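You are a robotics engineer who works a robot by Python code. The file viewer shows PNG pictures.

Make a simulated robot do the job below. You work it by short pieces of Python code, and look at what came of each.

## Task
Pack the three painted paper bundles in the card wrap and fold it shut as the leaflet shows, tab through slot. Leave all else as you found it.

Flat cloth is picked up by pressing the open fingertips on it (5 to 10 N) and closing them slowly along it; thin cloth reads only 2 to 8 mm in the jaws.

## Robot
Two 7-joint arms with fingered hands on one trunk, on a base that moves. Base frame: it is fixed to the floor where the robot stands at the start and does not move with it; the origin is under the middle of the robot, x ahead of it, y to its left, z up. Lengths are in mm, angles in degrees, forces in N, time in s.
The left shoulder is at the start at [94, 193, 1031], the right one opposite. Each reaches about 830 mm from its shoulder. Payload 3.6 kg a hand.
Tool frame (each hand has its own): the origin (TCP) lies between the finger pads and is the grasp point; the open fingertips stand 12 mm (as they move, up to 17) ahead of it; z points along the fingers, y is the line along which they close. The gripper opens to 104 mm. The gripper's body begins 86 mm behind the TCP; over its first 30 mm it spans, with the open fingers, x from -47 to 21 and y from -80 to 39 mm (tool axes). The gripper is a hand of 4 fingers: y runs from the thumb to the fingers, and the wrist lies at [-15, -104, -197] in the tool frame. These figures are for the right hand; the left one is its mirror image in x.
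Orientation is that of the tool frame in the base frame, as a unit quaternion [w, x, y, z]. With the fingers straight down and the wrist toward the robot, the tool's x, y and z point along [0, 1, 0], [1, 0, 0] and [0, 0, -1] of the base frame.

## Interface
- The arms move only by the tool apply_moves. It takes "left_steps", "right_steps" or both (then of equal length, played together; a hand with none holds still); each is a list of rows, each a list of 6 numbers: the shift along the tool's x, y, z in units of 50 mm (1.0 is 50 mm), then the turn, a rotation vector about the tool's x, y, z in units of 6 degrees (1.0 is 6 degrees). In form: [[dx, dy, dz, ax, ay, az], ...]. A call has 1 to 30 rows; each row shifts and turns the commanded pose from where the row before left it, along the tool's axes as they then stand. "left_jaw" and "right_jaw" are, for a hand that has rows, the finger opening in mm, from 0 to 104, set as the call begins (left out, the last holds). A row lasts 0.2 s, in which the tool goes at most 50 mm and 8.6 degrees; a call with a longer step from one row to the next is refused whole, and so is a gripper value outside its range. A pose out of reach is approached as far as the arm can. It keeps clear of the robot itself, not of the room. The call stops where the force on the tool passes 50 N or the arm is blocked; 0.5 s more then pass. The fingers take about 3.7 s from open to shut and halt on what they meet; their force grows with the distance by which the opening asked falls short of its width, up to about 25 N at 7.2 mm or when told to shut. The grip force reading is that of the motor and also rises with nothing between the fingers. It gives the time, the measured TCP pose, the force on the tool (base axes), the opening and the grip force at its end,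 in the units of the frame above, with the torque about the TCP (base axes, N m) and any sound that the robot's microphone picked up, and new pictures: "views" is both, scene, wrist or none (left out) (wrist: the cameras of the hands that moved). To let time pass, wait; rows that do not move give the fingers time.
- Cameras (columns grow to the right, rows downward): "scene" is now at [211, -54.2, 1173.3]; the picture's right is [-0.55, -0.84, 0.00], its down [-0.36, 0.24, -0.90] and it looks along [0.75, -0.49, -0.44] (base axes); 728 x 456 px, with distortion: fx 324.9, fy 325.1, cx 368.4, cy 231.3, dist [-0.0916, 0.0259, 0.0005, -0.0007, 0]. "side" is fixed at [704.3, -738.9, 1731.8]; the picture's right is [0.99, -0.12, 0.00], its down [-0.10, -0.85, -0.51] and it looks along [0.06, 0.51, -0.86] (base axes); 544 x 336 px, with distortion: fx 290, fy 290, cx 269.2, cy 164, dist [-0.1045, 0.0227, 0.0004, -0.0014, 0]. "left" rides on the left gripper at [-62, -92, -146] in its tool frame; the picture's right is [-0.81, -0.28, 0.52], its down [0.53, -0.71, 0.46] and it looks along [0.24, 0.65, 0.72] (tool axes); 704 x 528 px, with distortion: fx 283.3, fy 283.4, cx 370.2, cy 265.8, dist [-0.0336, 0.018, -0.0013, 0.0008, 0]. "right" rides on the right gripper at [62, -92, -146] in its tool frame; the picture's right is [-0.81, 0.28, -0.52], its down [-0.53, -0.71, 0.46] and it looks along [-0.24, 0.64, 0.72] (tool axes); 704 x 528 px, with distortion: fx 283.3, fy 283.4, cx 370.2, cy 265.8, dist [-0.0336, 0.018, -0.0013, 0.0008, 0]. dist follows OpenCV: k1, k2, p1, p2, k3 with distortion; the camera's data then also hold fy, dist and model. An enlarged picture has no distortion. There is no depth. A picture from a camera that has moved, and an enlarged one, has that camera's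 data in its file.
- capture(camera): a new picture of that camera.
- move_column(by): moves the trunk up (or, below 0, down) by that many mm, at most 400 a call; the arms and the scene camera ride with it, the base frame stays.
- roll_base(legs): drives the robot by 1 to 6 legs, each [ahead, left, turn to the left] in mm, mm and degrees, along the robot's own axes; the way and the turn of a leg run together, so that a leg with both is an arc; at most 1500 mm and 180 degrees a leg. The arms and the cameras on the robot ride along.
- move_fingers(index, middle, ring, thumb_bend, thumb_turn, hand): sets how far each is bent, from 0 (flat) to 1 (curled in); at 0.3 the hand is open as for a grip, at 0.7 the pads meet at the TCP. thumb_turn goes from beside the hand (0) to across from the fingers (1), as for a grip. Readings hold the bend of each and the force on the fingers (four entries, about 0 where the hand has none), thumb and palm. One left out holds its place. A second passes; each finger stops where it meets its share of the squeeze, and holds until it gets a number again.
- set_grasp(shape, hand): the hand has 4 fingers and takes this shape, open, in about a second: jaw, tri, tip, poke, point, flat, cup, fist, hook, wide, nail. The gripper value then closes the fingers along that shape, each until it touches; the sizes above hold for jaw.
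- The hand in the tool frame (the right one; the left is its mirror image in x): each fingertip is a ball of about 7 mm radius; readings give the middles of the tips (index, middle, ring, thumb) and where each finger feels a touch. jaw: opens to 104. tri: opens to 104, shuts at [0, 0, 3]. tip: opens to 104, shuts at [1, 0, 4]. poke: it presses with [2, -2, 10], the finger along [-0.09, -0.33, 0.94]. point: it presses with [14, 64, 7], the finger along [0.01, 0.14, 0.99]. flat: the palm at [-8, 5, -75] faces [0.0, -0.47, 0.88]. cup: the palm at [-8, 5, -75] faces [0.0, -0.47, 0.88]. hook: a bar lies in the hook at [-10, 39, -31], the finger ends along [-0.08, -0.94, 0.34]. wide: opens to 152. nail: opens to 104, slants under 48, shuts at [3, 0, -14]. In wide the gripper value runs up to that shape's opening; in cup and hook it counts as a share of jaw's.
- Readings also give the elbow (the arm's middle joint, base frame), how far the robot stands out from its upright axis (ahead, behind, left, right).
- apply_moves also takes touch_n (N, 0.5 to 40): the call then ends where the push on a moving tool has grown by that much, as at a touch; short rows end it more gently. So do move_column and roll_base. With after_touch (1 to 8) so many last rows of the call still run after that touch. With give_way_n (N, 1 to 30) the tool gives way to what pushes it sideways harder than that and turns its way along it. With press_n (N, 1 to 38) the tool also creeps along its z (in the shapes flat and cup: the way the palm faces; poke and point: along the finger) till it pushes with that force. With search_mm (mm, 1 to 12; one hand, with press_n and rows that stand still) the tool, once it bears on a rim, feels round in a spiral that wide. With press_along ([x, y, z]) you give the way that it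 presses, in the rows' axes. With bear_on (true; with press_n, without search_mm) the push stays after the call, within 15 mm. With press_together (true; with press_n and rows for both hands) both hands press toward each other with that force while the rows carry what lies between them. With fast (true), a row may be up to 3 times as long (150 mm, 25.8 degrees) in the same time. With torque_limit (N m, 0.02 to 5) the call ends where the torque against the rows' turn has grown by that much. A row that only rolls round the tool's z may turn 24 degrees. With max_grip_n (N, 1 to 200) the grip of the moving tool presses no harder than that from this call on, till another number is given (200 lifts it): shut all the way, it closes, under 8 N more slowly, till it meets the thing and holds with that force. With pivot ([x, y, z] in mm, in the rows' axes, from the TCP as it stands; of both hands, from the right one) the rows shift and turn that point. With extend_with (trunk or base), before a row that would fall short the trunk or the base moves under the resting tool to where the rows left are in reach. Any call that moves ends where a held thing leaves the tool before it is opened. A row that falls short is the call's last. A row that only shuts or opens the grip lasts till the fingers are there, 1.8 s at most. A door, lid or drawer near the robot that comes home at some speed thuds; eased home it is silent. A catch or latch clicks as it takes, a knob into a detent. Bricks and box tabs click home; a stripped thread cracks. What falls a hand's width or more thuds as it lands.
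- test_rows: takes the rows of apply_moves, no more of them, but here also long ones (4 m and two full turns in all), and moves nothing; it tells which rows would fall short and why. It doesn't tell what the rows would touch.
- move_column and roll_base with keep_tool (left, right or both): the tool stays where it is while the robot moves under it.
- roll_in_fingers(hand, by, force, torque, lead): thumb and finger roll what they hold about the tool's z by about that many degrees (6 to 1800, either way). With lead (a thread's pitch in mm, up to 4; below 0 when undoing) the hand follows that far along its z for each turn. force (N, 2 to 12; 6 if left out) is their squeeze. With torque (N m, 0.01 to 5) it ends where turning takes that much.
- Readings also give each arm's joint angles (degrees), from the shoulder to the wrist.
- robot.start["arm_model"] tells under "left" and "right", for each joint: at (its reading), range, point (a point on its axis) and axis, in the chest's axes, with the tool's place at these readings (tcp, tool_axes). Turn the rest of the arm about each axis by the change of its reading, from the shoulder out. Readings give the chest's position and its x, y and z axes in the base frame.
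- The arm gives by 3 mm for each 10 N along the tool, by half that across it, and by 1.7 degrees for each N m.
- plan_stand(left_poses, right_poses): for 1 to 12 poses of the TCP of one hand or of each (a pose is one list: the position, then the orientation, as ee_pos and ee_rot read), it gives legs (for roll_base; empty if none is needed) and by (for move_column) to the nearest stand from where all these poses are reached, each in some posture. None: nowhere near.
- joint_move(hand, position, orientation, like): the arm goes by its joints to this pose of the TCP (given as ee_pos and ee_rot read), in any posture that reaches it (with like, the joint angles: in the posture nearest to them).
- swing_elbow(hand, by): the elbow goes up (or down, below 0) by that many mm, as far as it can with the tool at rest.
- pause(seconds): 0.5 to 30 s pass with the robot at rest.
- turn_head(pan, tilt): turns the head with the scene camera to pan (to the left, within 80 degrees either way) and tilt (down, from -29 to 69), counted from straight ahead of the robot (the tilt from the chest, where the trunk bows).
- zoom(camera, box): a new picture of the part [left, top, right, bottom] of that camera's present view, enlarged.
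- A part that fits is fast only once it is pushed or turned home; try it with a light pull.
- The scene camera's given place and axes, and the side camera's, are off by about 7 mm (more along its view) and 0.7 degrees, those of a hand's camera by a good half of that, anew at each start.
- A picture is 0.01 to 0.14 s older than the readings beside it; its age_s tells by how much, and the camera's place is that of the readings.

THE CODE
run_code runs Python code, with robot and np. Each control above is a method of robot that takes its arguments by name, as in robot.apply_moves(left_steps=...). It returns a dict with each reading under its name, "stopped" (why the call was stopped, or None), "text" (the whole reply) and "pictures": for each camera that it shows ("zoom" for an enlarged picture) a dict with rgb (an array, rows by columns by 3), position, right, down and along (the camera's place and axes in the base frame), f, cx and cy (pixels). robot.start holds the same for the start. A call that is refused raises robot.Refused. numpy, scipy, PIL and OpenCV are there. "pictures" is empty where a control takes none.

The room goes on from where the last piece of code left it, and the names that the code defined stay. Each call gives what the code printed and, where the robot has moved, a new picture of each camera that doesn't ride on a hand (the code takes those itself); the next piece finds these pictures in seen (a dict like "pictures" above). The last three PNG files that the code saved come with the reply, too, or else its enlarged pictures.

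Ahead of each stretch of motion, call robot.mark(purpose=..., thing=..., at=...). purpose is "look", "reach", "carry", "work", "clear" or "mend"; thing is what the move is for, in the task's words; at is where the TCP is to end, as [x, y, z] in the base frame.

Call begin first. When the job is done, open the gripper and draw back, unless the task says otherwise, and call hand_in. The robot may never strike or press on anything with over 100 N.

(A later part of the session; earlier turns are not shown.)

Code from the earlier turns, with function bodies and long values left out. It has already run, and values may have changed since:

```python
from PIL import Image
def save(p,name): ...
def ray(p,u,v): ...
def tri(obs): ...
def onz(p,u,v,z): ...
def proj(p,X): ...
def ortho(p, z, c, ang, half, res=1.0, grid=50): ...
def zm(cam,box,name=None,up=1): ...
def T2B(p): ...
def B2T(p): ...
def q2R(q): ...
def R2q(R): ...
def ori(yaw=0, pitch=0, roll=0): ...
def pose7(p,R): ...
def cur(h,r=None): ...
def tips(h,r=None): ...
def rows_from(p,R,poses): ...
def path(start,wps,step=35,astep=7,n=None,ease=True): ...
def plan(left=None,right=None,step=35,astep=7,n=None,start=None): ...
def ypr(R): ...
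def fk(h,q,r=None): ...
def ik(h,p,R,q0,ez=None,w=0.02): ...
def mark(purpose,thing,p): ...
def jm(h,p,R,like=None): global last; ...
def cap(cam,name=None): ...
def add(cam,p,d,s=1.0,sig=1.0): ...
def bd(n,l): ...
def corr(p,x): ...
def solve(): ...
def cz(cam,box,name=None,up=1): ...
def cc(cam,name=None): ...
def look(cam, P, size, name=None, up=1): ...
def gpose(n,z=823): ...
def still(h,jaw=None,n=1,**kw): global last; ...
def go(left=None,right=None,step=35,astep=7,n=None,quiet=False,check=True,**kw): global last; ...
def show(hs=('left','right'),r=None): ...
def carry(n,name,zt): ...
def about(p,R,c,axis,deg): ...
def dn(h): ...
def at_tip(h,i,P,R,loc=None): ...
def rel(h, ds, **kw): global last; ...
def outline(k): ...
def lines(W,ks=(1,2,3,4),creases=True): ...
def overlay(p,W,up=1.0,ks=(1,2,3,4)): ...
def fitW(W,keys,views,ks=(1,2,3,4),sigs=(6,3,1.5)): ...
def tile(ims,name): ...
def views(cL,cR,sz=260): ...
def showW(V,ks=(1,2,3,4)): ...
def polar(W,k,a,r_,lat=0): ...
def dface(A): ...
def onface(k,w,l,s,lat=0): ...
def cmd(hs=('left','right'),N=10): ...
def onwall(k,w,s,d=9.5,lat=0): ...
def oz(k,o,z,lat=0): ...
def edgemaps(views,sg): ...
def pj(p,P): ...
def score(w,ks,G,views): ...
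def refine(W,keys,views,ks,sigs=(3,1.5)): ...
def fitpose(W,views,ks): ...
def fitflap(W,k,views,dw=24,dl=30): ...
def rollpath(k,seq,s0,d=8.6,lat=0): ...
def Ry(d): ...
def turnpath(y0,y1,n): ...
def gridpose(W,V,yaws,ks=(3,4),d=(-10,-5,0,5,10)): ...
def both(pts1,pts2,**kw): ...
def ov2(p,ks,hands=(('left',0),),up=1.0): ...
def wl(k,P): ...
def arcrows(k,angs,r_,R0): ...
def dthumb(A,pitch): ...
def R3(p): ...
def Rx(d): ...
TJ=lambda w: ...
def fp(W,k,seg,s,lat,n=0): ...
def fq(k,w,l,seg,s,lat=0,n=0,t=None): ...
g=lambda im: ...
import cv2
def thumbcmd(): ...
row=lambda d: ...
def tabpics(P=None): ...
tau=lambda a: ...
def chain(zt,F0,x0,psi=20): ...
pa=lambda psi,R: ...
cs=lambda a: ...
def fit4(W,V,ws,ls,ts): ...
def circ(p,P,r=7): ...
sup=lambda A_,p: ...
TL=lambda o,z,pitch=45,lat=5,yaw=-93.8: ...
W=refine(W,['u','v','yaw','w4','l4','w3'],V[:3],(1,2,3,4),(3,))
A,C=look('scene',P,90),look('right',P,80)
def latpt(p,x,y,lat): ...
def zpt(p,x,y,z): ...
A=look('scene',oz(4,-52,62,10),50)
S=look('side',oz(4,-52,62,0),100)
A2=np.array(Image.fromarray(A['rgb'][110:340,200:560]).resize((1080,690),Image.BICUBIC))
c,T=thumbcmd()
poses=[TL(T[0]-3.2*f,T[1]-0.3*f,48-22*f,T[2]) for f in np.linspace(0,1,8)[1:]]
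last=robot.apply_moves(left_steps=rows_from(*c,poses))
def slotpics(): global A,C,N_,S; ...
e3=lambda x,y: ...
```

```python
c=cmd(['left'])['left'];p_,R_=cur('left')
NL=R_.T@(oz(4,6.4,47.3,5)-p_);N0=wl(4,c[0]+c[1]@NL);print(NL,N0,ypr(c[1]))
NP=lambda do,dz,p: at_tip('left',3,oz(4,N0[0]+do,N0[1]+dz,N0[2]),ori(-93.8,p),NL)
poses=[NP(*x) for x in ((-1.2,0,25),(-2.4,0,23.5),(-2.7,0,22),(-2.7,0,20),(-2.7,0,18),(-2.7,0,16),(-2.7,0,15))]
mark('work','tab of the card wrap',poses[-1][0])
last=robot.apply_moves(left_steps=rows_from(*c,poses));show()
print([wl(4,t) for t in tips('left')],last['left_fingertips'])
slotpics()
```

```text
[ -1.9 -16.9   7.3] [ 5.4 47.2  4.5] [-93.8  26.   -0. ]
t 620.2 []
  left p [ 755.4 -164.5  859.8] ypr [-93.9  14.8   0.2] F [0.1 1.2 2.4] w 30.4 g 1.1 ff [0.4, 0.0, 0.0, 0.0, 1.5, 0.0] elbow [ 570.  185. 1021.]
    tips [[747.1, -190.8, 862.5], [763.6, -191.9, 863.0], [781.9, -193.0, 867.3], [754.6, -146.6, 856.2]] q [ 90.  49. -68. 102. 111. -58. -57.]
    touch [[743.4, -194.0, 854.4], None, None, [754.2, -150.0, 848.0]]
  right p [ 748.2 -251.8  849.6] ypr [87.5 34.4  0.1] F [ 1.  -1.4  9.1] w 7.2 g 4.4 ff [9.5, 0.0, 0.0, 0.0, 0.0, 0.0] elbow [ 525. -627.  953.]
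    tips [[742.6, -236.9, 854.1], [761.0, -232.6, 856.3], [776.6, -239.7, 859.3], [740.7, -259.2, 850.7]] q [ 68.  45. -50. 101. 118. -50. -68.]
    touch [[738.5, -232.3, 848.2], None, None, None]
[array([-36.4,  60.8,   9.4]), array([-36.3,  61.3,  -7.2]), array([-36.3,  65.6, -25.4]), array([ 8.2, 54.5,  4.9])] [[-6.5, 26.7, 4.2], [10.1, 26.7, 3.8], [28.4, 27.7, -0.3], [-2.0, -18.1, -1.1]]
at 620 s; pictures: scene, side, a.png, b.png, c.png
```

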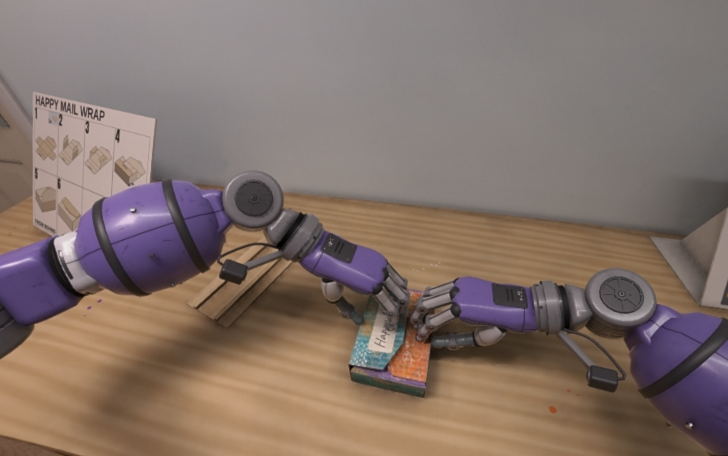

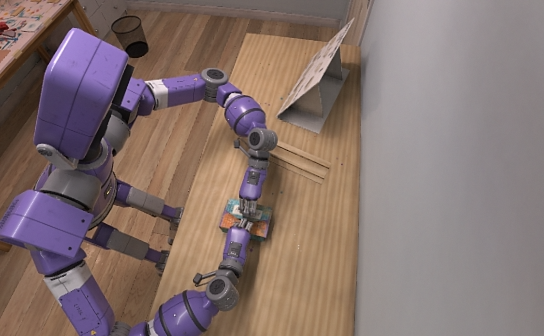

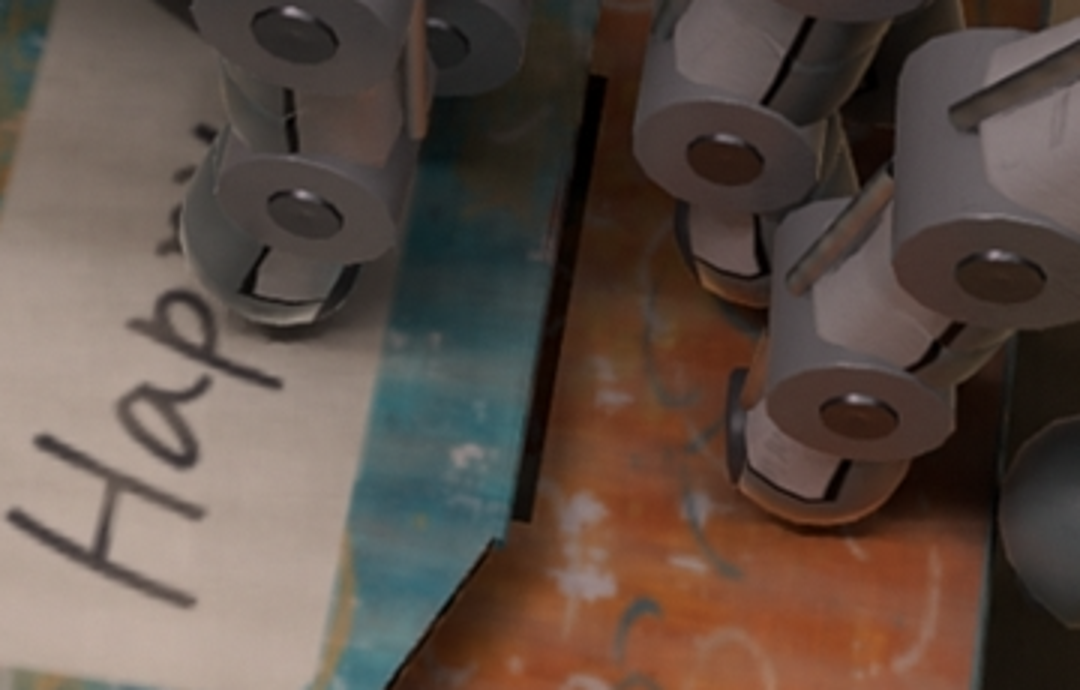

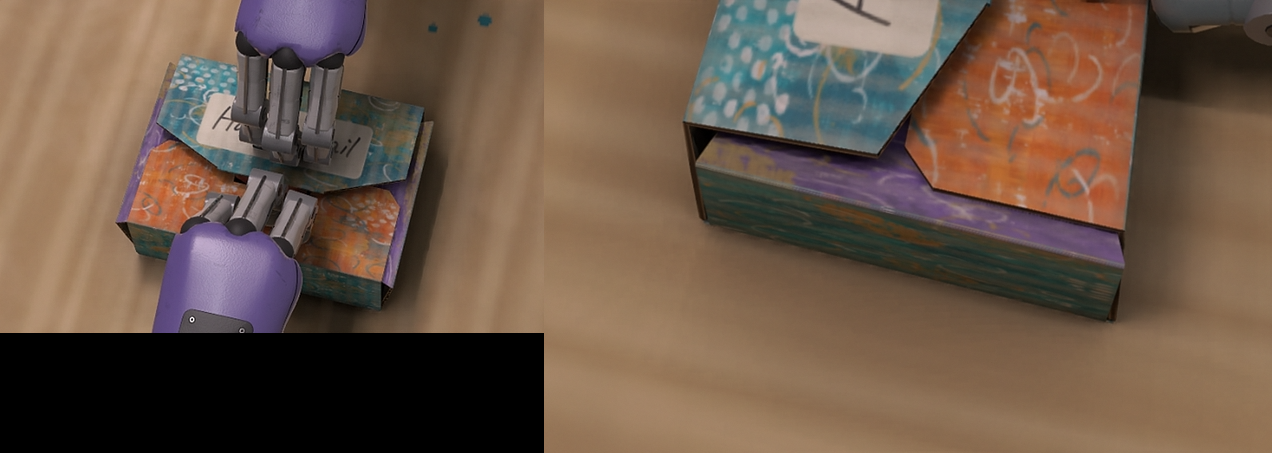

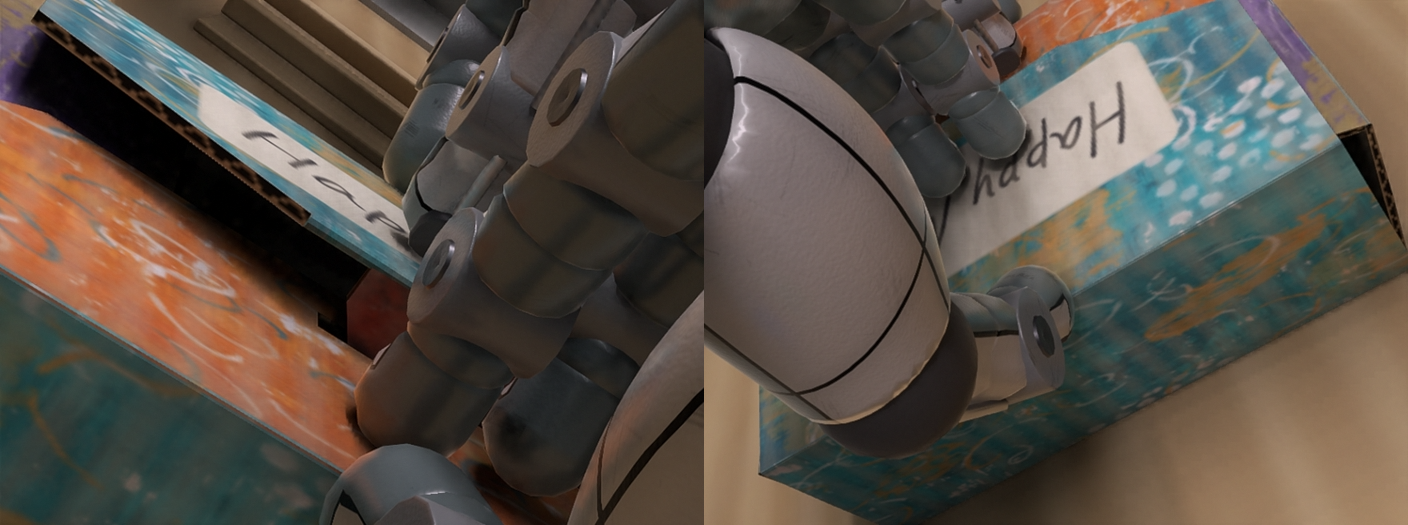

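```python
poses2=[NP(-2.7,0,p) for p in (13.3,11.6,10,8.5,7,5.5,4.2)]
mark('work','tab of the card wrap',poses2[-1][0])
last=robot.apply_moves(left_steps=rows_from(*poses[-1],poses2));show()
print([wl(4,t) for t in tips('left')],last['left_fingertips'],[k for k in last if 'sound' in k])
slotpics()
```

```text
t 622.6 ['heard: click', 'stopped in row 7 (left hand): the held thing left the tool; the commanded pose is now the measured one']
  left p [ 756.5 -167.1  859. ] ypr [-93.7   4.7   0.5] F [-0.8  2.8  0.6] w 30.7 g 0.0 ff [0.0, 0.0, 0.0, 0.0, 0.0, 0.1] elbow [ 586.  171. 1036.]
    tips [[748.3, -193.6, 856.9], [766.5, -196.4, 858.2], [783.0, -196.5, 861.8], [755.6, -148.9, 858.6]] q [ 96.  46. -72. 104. 102. -62. -45.]
    touch [None, [763.2, -225.5, 897.1], None, None]
  right p [ 748.3 -252.4  849.3] ypr [87.6 34.5  0.2] F [ 0.2 -2.2  8.7] w 8.2 g 4.5 ff [8.6, 0.0, 0.0, 0.0, 0.1, 0.0] elbow [ 526. -625.  955.]
    tips [[742.2, -236.6, 853.3], [760.8, -234.3, 855.0], [776.6, -240.2, 859.0], [740.8, -259.8, 850.4]] q [ 68.  45. -50. 101. 118. -50. -69.]
    touch [[739.5, -232.0, 848.4], [761.8, -226.2, 897.3], None, None]
[array([-39.1,  55.2,   8. ]), array([-40.7,  56.5, -10.3]), array([-39.7,  60.1, -26.8]), array([ 6. , 56.9,  3.7])] [[-6.5, 26.7, 4.2], [11.9, 28.4, 3.2], [28.4, 27.7, -0.3], [-2.0, -18.1, -1.1]] []
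at 623 s; pictures: scene, side, a.png, b.png, c.png
```

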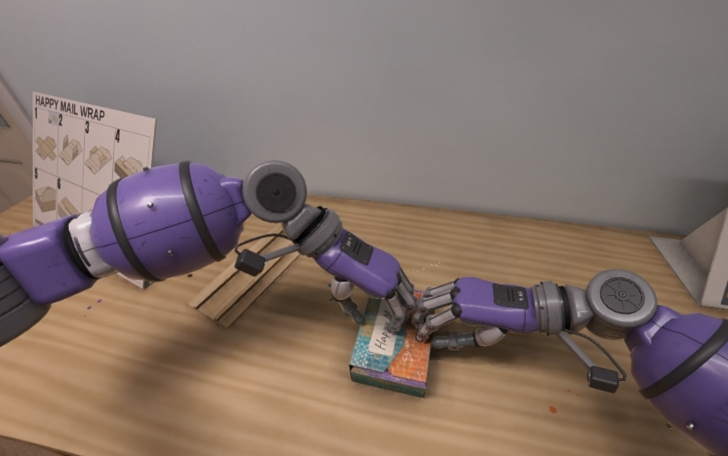

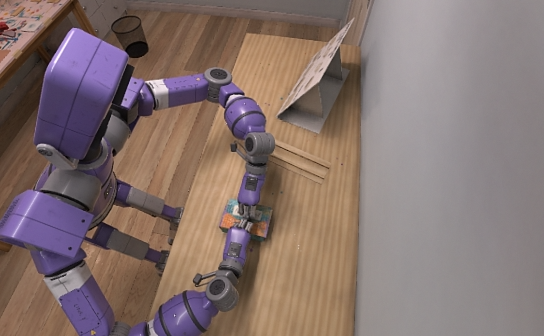

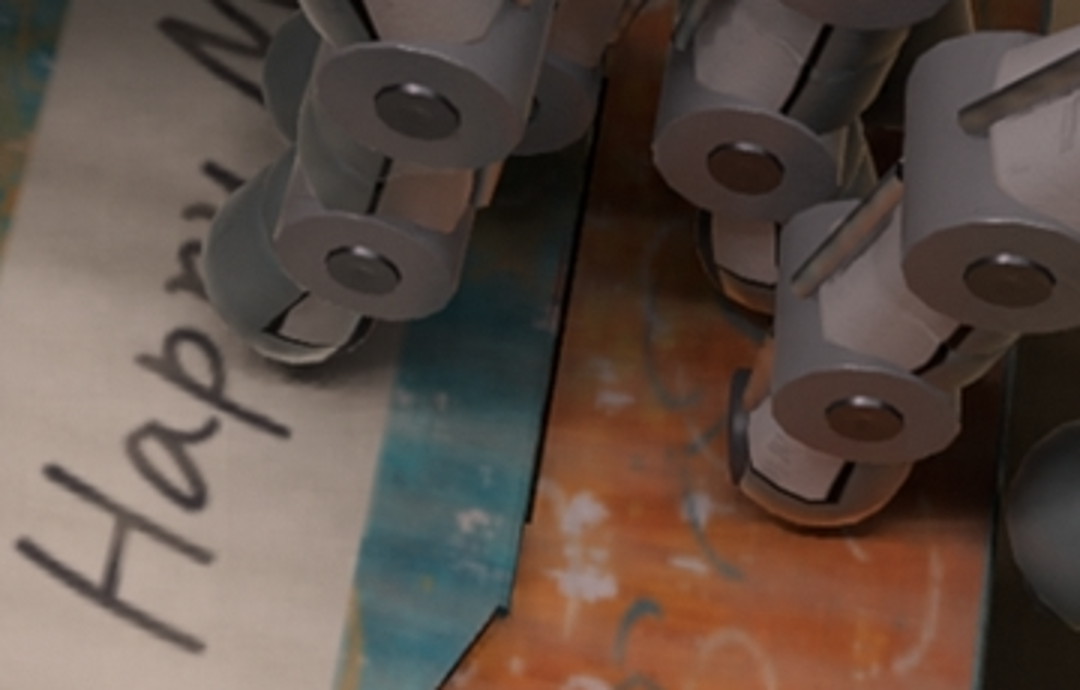

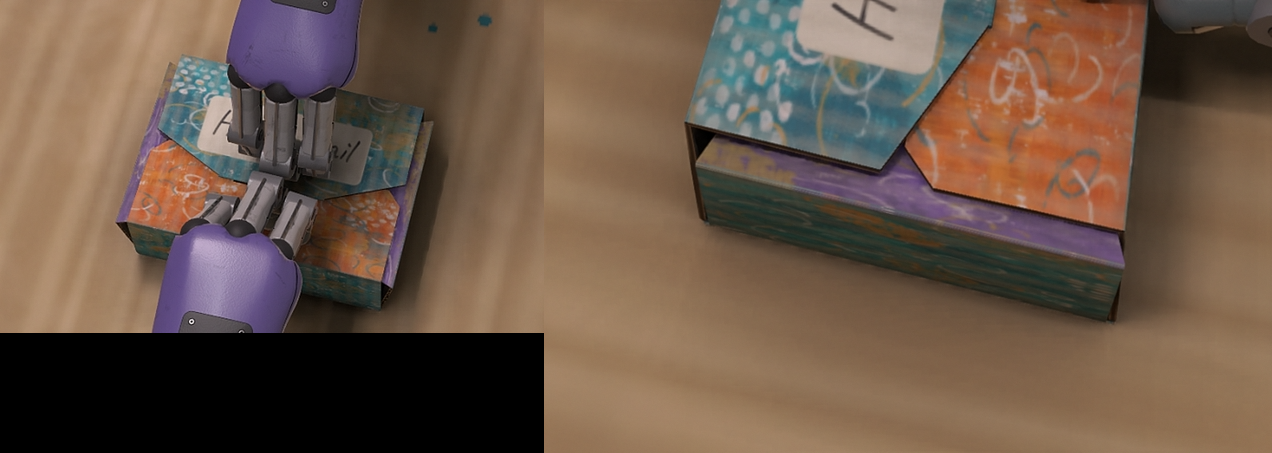

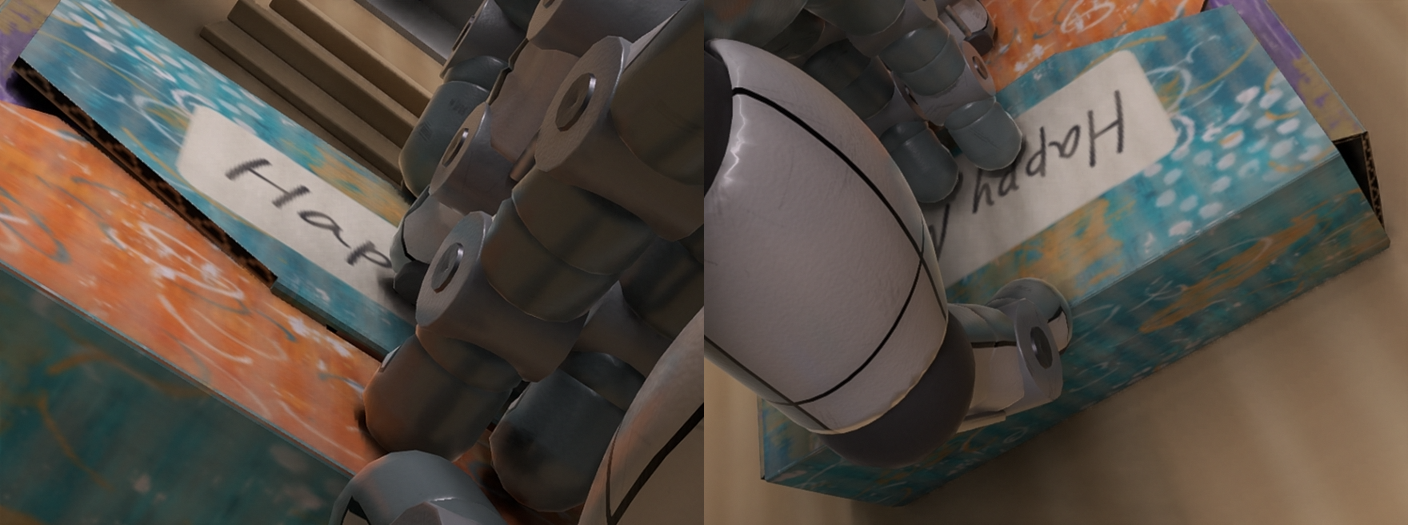

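```python
c=cmd()
out4=oz(4,1,0)-oz(4,0,0)
pl,Rl=c['left'];pr,Rr=c['right']
Lw=[(pl+out4*5+[0,0,4],Rl),(pl+out4*18+[0,0,16],ori(-93.8,9)),(pl+out4*30+[0,0,30],ori(-93.8,16))]
Rw=[(pr+[0,0,6],Rr),(pr-out4*8+[0,0,20],Rr),(pr-out4*22+[0,0,38],Rr)]
mark('clear','card wrap',Lw[-1][0])
go(left=Lw,right=Rw,n=6)
V=views(oz(4,-50,40),oz(4,-50,40),220)
W.update(w4=88,l4=92,w3=90,l3=90,w1=82,w2=82,l1=95,l2=95)
W=refine(W,['u','v','yaw'],V[:2],(1,2,3,4),(3,))
N_=look('scene',oz(4,-50,35,10),190);S=look('side',oz(4,-50,35,0),200)
tile([N_['rgb'],S['rgb']],'a.png');tile([V[2]['rgb'],V[3]['rgb']],'b.png');tile([overlay(N_,W,1,(1,2,3,4)),overlay(V[2],W,1,(1,2,3,4))],'c.png');print(W)
```

```text
t 624.3 []
  left p [ 757.5 -137.4  889.3] ypr [-93.7  15.9   0.1] F [ 0.5 -0.3 -0.4] w 30.5 g 0.1 ff [0.0, 0.0, 0.0, 0.0, 0.0, 0.0] elbow [ 558.  197. 1034.]
    tips [[749.3, -163.8, 892.5], [766.6, -166.1, 892.6], [784.2, -165.7, 897.2], [756.7, -119.6, 885.4]] q [ 91.  52. -64. 102. 116. -62. -58.]
  right p [ 747.1 -272.8  882.9] ypr [87.7 33.9  0.1] F [-0.6 -0.5 -0.2] w 2.7 g 0.1 ff [0.1, 0.0, 0.0, 0.1, 0.0, 0.0] elbow [ 522. -640.  970.]
    tips [[741.5, -262.3, 885.3], [758.9, -253.0, 889.2], [775.4, -260.5, 892.5], [739.6, -280.2, 884.0]] q [ 70.  49. -47. 105. 120. -53. -65.]
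{'u': 755.0, 'v': -204.1, 'yaw': 86.0, 'w1': 82, 'l1': 95, 'w2': 82, 'l2': 95, 'w3': 90, 'l3': 90, 'w4': 88, 'l4': 92, 't': 95, 'b': 0}
at 624 s; pictures: scene, side, a.png, b.png, c.png
```

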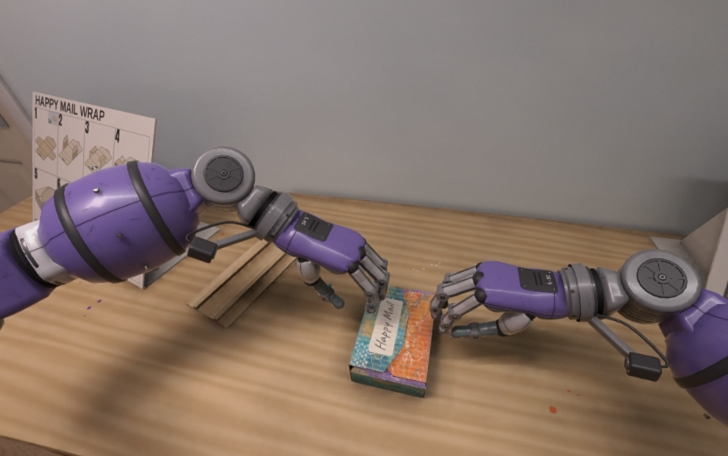

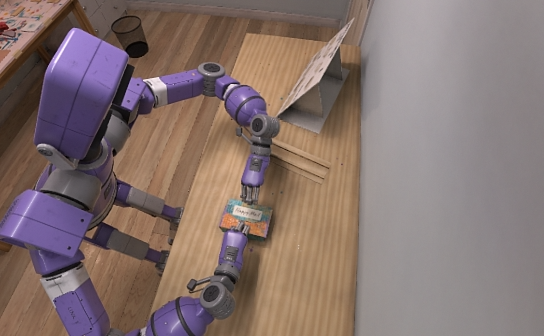

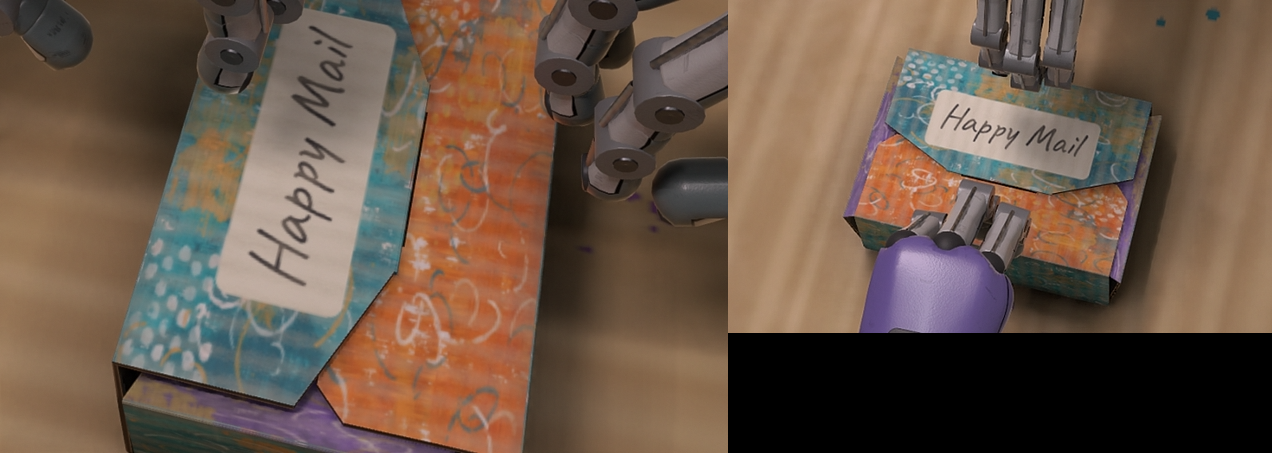

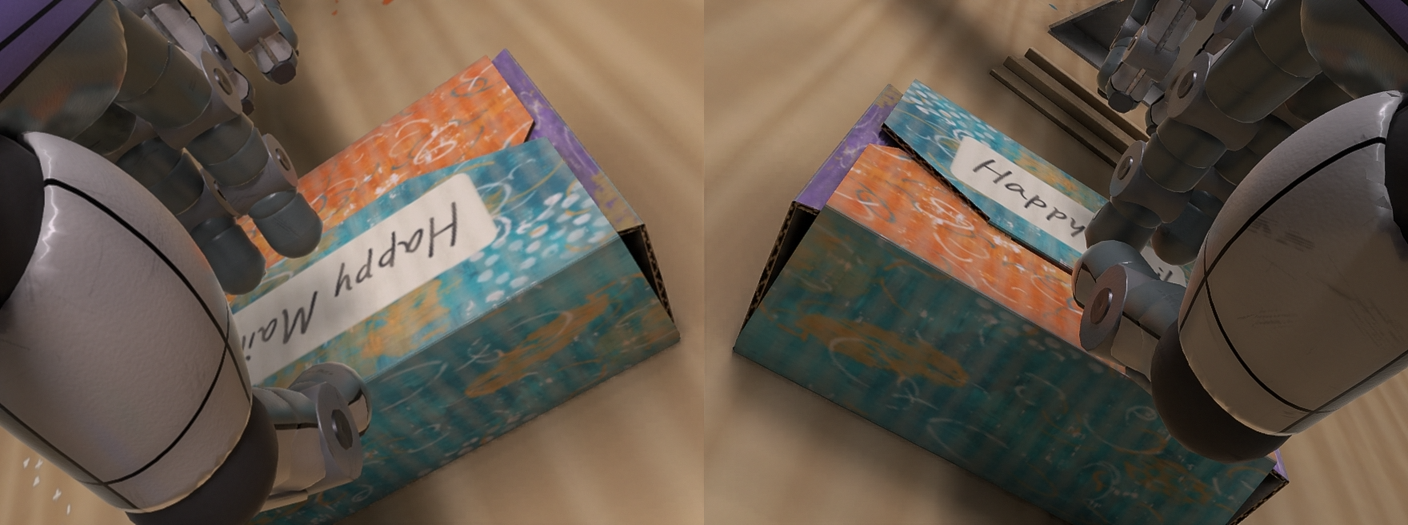

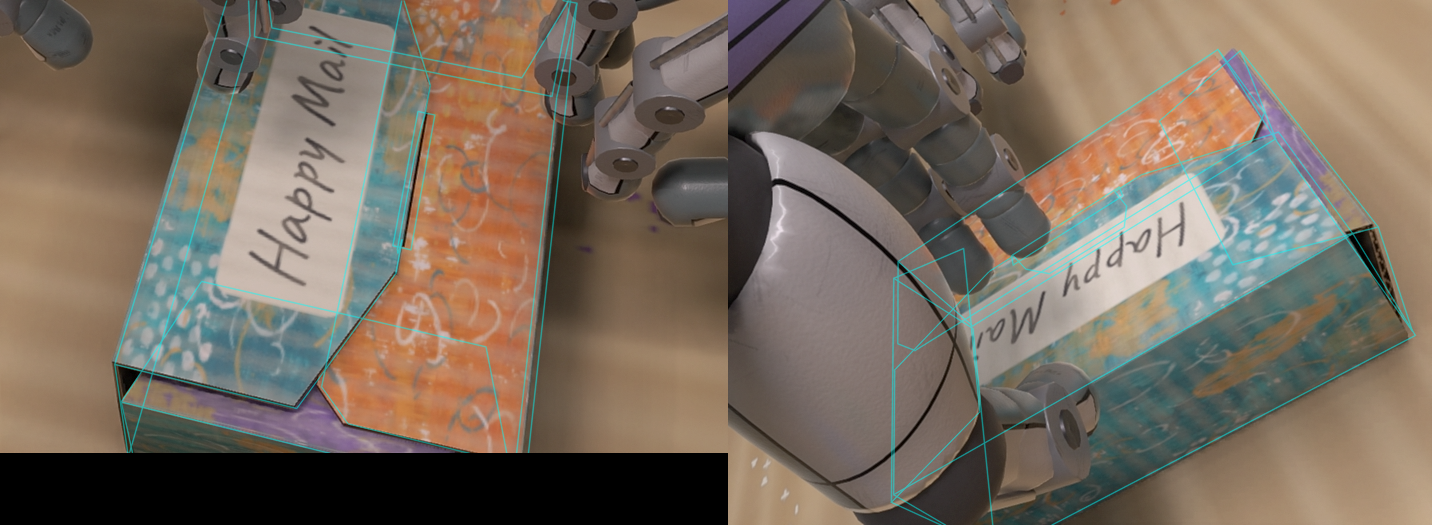

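```python
W.update(u=755.5,v=-204.5,yaw=86.1)
c=cmd();Rl=ori(-93.9,16);Rr=ori(86.1,30)
li=np.array(last['left_fingertips'][0]);rr=np.array(last['right_fingertips'][2])
side=lambda k,o,z,dv=0: oz(k,o,z)+out4*dv
FLp=lambda o,z,dv=0: at_tip('left',0,side(2,o,z,dv),Rl,li)
FRp=lambda o,z,dv=0: at_tip('right',2,side(1,o,z,-dv),Rr,rr)
print(oz(1,0,0),oz(2,0,0))
Lw=[FLp(-15,88,32),FLp(17,74,10),FLp(22,55,0),FLp(21,37,0)];Rw=[FRp(-10,88,42),FRp(17,74,14),FRp(22,55,0),FRp(21,37,0)]
mark('reach','side flaps of the card wrap',Lw[-1][0])
go(left=Lw,right=Rw,n=10)
print('L',wl(2,tips('left')[0]),'R',wl(1,tips('right')[2]))
tile([look('scene',oz(4,-50,35,0),330)['rgb'],look('side',oz(4,-50,35,0),300)['rgb']],'a.png')
tile([look('left',oz(2,5,40),170)['rgb'],look('right',oz(1,5,35),170)['rgb']],'b.png')
```

```text
[ 684.7 -199.7  801.7] [ 826.3 -209.3  801.7]
t 626.9 []
  left p [ 855.5 -185.1  835.1] ypr [-93.7  16.   -0. ] F [ 0.2  0.1 -0.4] w 30.5 g 0.0 ff [0.1, 0.0, 0.0, 0.1, 0.1, 0.0] elbow [ 626.  102. 1007.]
    tips [[847.3, -211.4, 838.4], [864.6, -213.8, 838.5], [882.1, -213.4, 843.0], [854.7, -167.3, 831.2]] q [ 94.  31. -66.  68. 114. -67. -72.]
  right p [ 636.  -210.   829.4] ypr [86.2 30.2  0. ] F [-0.  -0.6  0.6] w 2.7 g 0.1 ff [0.1, 0.1, 0.1, 0.1, 0.0, 0.0] elbow [ 491. -649.  954.]
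    tips [[630.7, -199.1, 831.1], [648.3, -190.0, 834.4], [664.7, -197.8, 838.1], [628.3, -217.0, 831.0]] q [ 62.  52. -61. 126.  91. -33. -44.]
L [21.1 36.7 -0.7] R [20.1 36.4 -0.5]
at 627 s; pictures: scene, side, a.png, b.png
```

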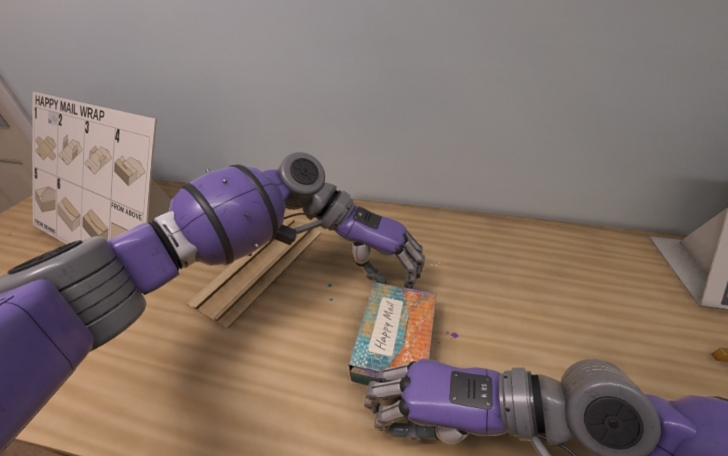

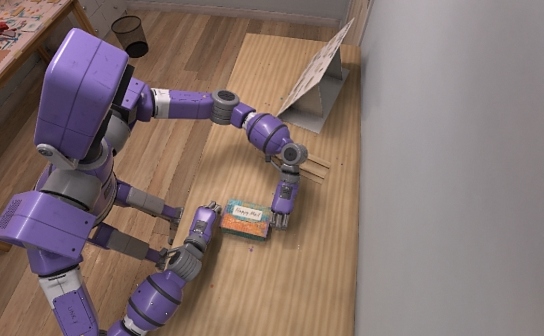

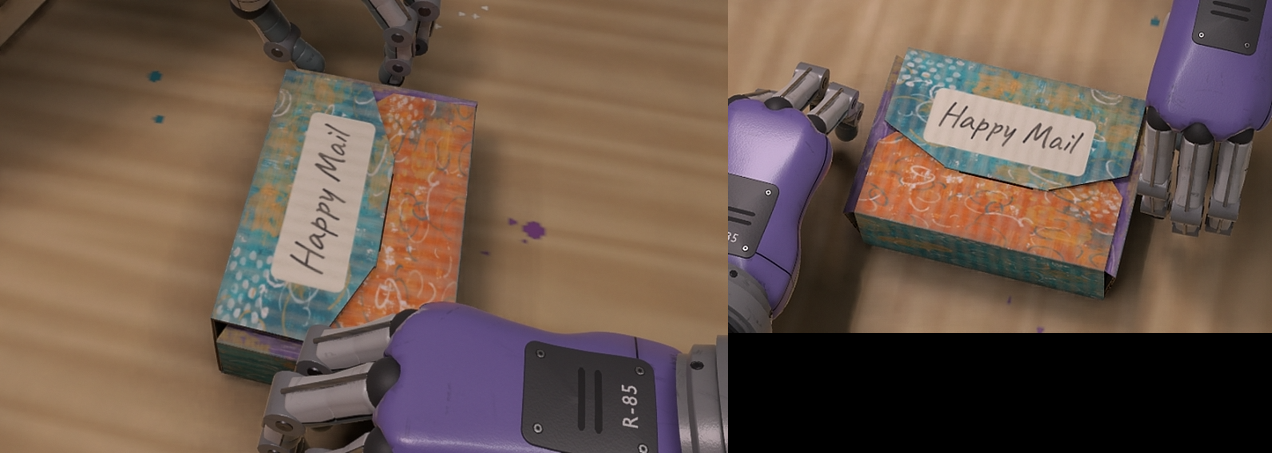

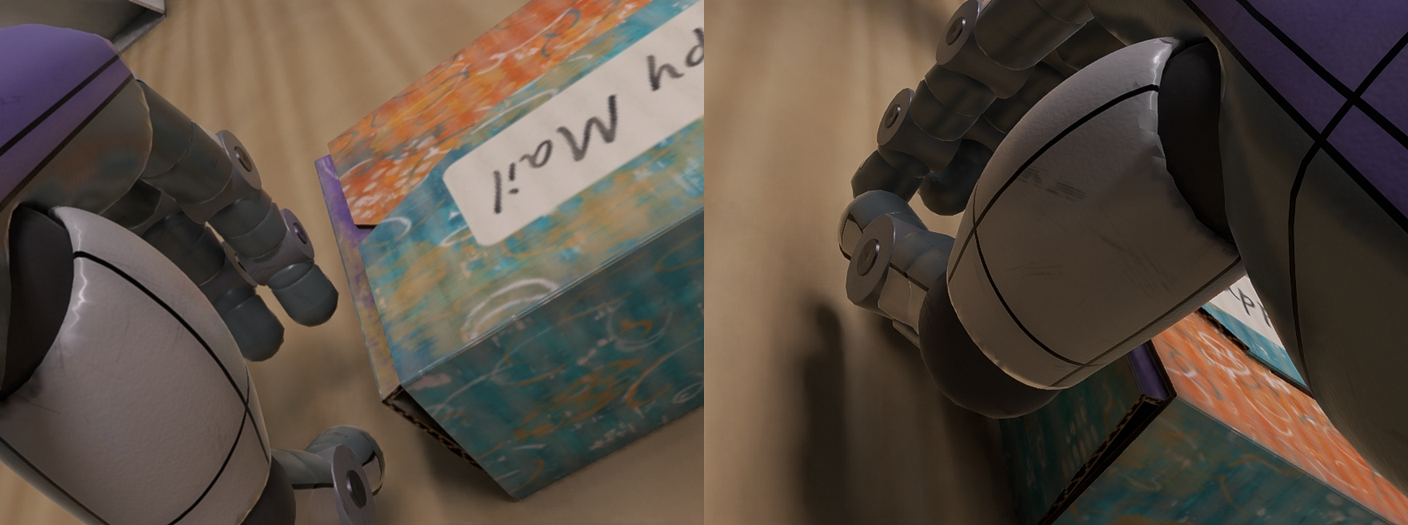

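```python
mark('work','side flaps of the card wrap',FLp(7,37)[0])
go(left=[FLp(7,37)],right=[FRp(7,37)],n=7,touch_n=3.5)
print('L',wl(2,tips('left')[0]),'R',wl(1,tips('right')[2]))
tile([look('scene',oz(4,-50,35,0),330)['rgb'],look('side',oz(4,-50,35,0),300)['rgb']],'a.png')
tile([look('left',oz(2,5,40),170)['rgb'],look('right',oz(1,0,30)-out4*45,170)['rgb']],'b.png')
```

```text
t 629.2 ["stopped in row 7 (left hand): the force on the tool changed by as much as was asked; the commanded pose now lies on the row's line, as far along as the tool got"]
  left p [ 843.5 -182.8  835.2] ypr [-93.4  15.8  -0. ] F [ 4.  -0.4  0.5] w 32.2 g 1.8 ff [3.5, 0.0, 0.1, 0.0, 0.1, 0.0] elbow [ 618.  114. 1008.]
    tips [[835.5, -211.1, 840.3], [852.7, -211.5, 838.4], [870.3, -211.1, 843.0], [842.5, -165.0, 831.3]] q [ 93.  33. -66.  73. 114. -65. -69.]
    touch [[828.9, -211.7, 845.3], None, None, None]
  right p [ 647.5 -208.9  830.9] ypr [86.4 30.3 -0. ] F [-4.1 -0.1  0.3] w 2.7 g 1.7 ff [0.0, 0.1, 3.5, 0.0, 0.0, 0.1] elbow [ 497. -645.  954.]
    tips [[642.1, -198.1, 832.6], [659.7, -189.0, 835.9], [677.3, -196.9, 838.0], [639.8, -216.0, 832.5]] q [ 63.  51. -60. 124.  94. -34. -46.]
    touch [None, None, [681.8, -194.3, 844.3], None]
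L [ 9.3 38.6 -1.2] R [ 7.6 36.3 -2.2]
at 629 s; pictures: scene, side, a.png, b.png
```

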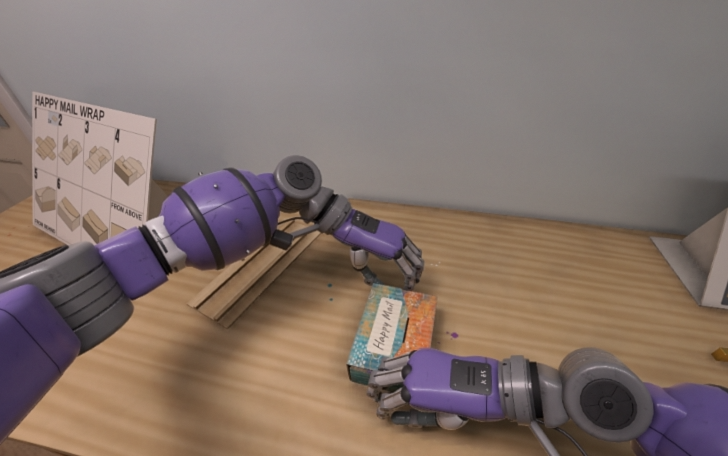

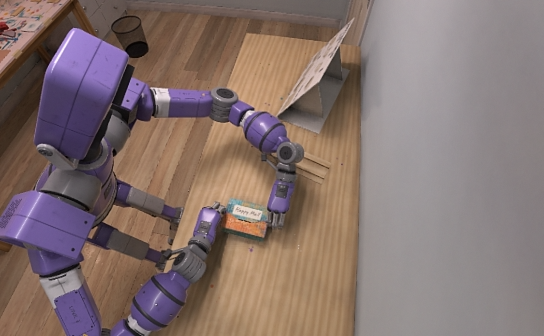

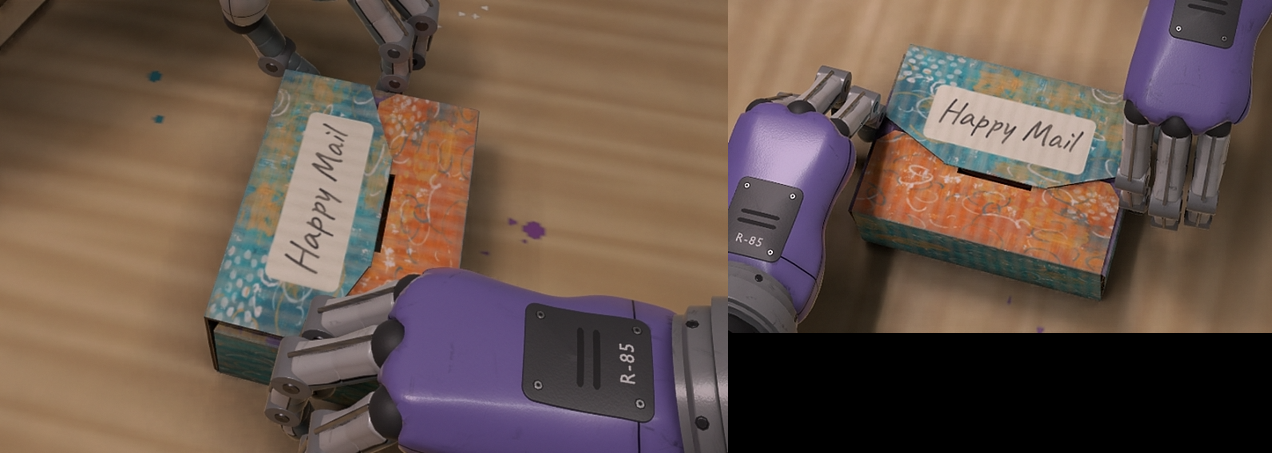

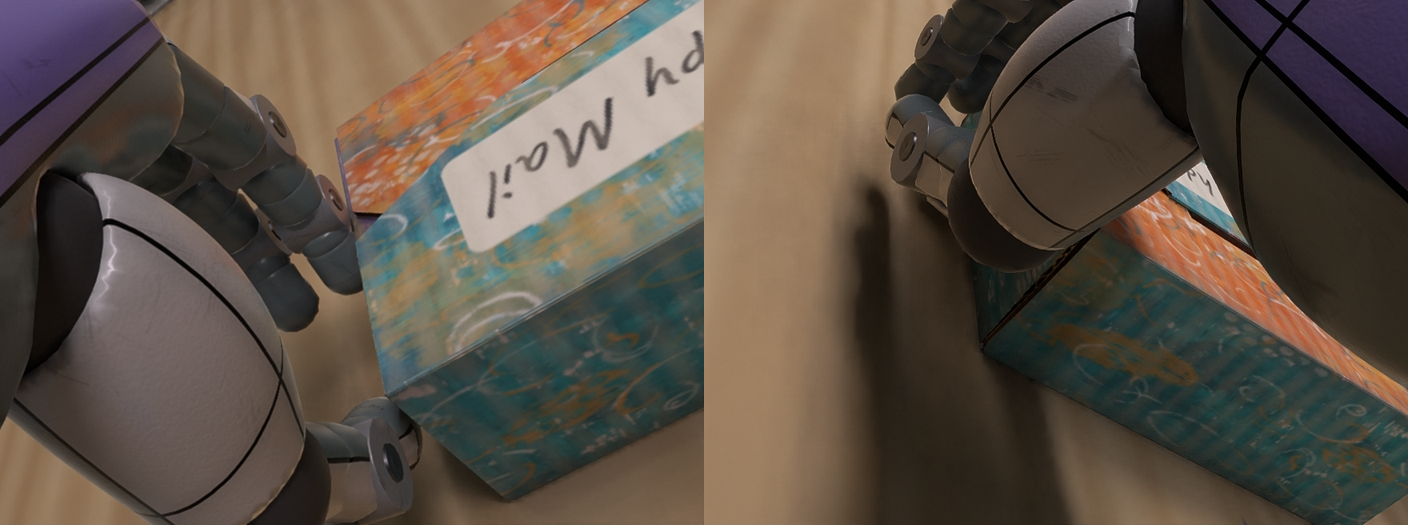

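```python
Lw=[FLp(20,39),FLp(22,70,6),FLp(0,110,50),FLp(-60,135,120)];Rw=[FRp(20,39),FRp(22,70,6),FRp(5,105,50),FRp(-50,118,115)]
mark('clear','card wrap',Lw[-1][0])
go(left=Lw[:2],right=Rw[:2],n=4,quiet=True)
go(left=Lw[2:],right=Rw[2:],n=10,left_jaw=104,right_jaw=104)
last=robot.pause(seconds=2);show()
A=look('scene',oz(4,-56,50,10),50);N_=look('scene',oz(4,-50,35,15),230);S=look('side',oz(4,-50,35,0),200);C=look('right',oz(4,-58,48,0),150);D=look('left',oz(4,-30,40,0),200)
tile([N_['rgb'],S['rgb']],'a.png');tile([D['rgb'],C['rgb']],'b.png');tile([A['rgb'],look('scene',oz(4,-50,25,71),130)['rgb']],'c.png')
```

```text
t 633.8 []
  left p [782.  -58.7 933.3] ypr [-93.8  16.    0.2] F [0.2 0.7 0.7] w 98.1 g 0.1 ff [0.0, 0.0, 0.1, 0.0, 0.0, 0.1] elbow [ 546.  214. 1052.]
    tips [[772.9, -115.5, 946.6], [790.4, -117.2, 946.1], [805.3, -118.1, 950.8], [785.9, -2.7, 915.6]] q [ 93.  56. -57.  92. 123. -76. -66.]
  right p [ 698.9 -329.2  911.2] ypr [86.2 30.3 -0.1] F [-0.1  0.5 -0.2] w 97.5 g 0.1 ff [0.1, 0.0, 0.1, 0.1, 0.0, 0.0] elbow [ 469. -696. 1017.]
    tips [[696.5, -279.1, 935.2], [713.5, -277.2, 937.8], [730.4, -280.5, 940.7], [694.7, -379.5, 879.7]] q [ 65.  66. -43. 118. 125. -50. -63.]
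t 636.2 []
  left p [782.1 -58.8 933.3] ypr [-93.8  16.    0.2] F [-0.   0.2  0. ] w 98.1 g 0.1 ff [0.0, 0.0, 0.0, 0.0, 0.0, 0.1] elbow [ 546.  214. 1052.]
    tips [[773.0, -115.6, 946.6], [790.5, -117.3, 946.1], [805.4, -118.2, 950.8], [786.0, -2.8, 915.6]] q [ 93.  56. -57.  92. 123. -76. -66.]
  right p [ 699.3 -329.   911.3] ypr [86.2 30.3  0. ] F [-0.1 -0.   0.1] w 97.5 g 0.0 ff [0.1, 0.0, 0.0, 0.1, 0.0, 0.0] elbow [ 469. -696. 1017.]
    tips [[697.0, -278.9, 935.3], [714.0, -277.1, 937.8], [731.0, -280.3, 940.7], [695.2, -379.4, 879.8]] q [ 65.  65. -43. 118. 125. -50. -63.]
at 644 s; pictures: scene, side, a.png, b.png, c.png
```

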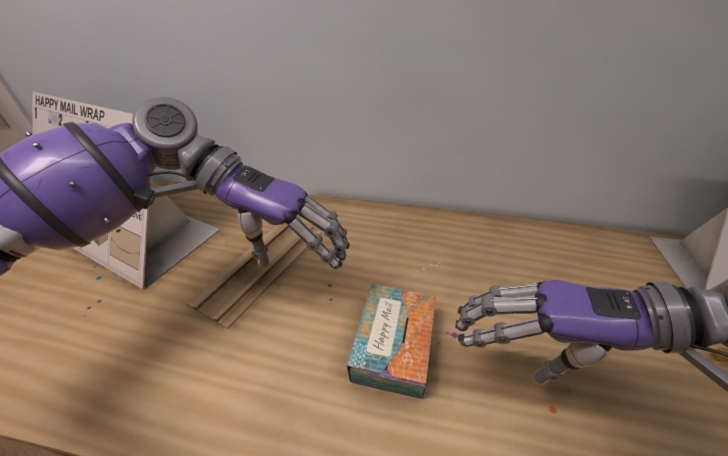

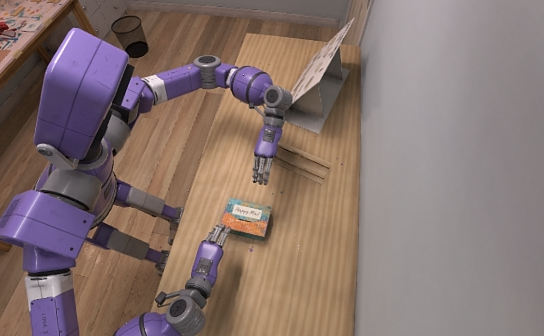

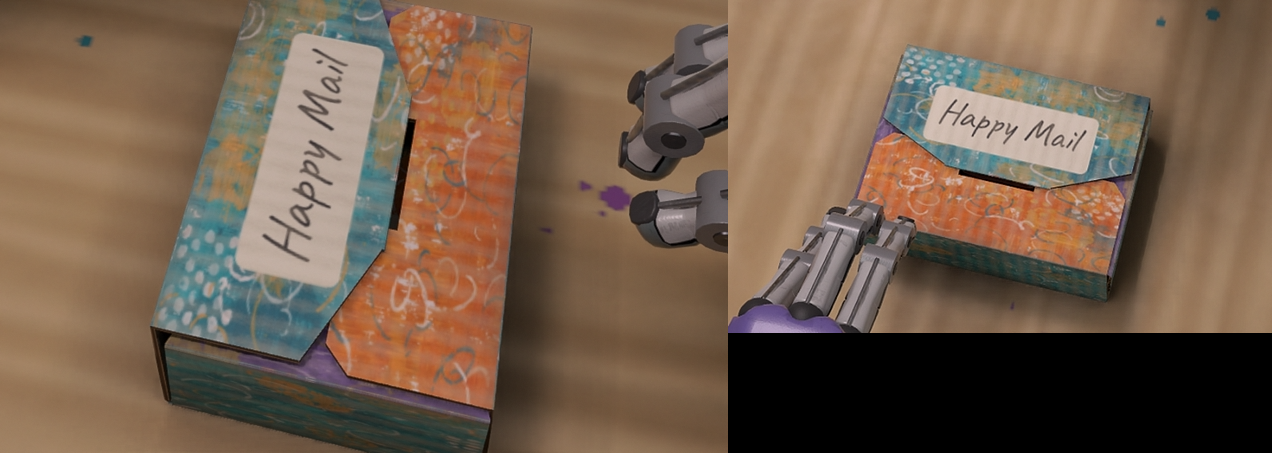

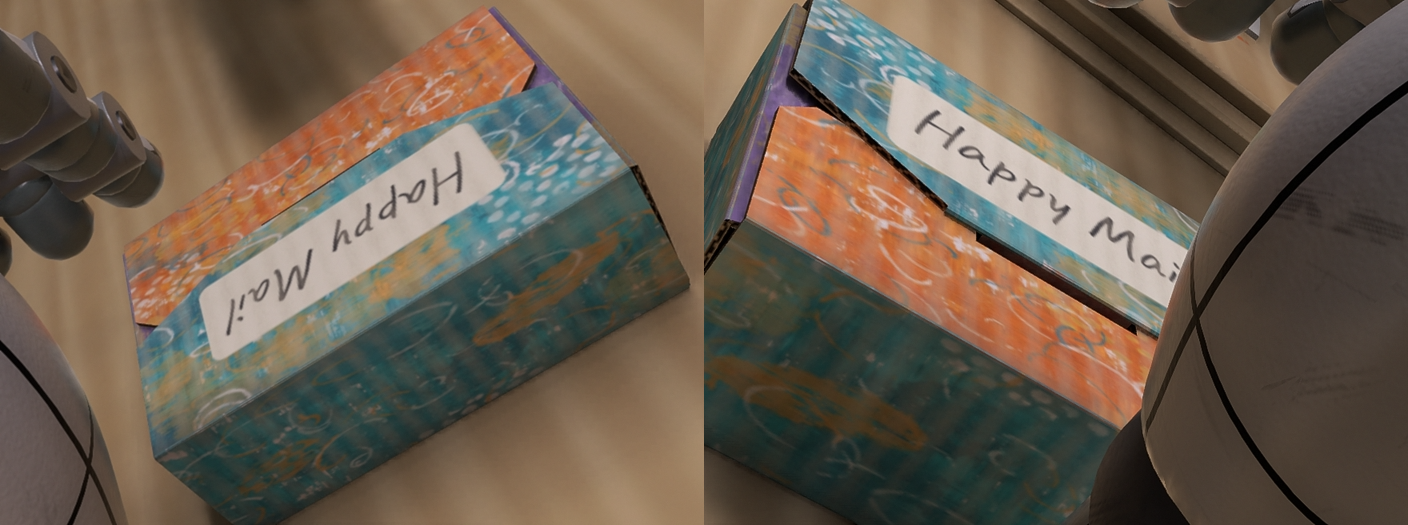

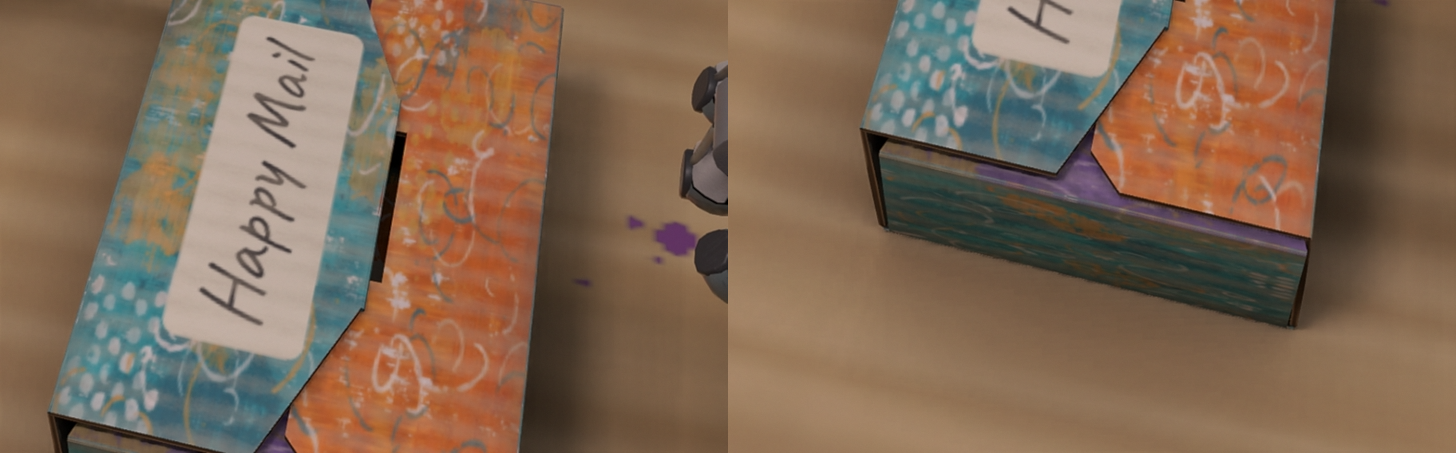

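```python
A0=A['rgb'].copy()
last=robot.pause(seconds=6);print(last['time_s'],[l for l in last['text'].split('\n') if 'heard' in l])
A=look('scene',oz(4,-56,50,10),50)
g0,g1=[cv2.cvtColor(x,cv2.COLOR_RGB2GRAY).astype(np.float32) for x in (A0,A['rgb'])]
print('lid 4 shift px',cv2.phaseCorrelate(g0[40:340,180:370],g1[40:340,180:370])[0],'lid 3',cv2.phaseCorrelate(g0[100:400,410:530],g1[100:400,410:530])[0])
tile([cz('scene',[60,190,200,290])['rgb'],look('right',oz(4,-58,48,0),90)['rgb']],'a.png')
tile([robot.start['pictures']['side']['rgb'],cc('side')['rgb']],'b.png');tile([cc('left')['rgb'],cc('right')['rgb']],'c.png')
```

```text
651.6 []
lid 4 shift px (0.02569632681013445, 0.0036352153867937886) lid 3 (0.017385061844017002, -0.00733700871990095)
at 657 s; pictures: scene, side, a.png, b.png, c.png
```

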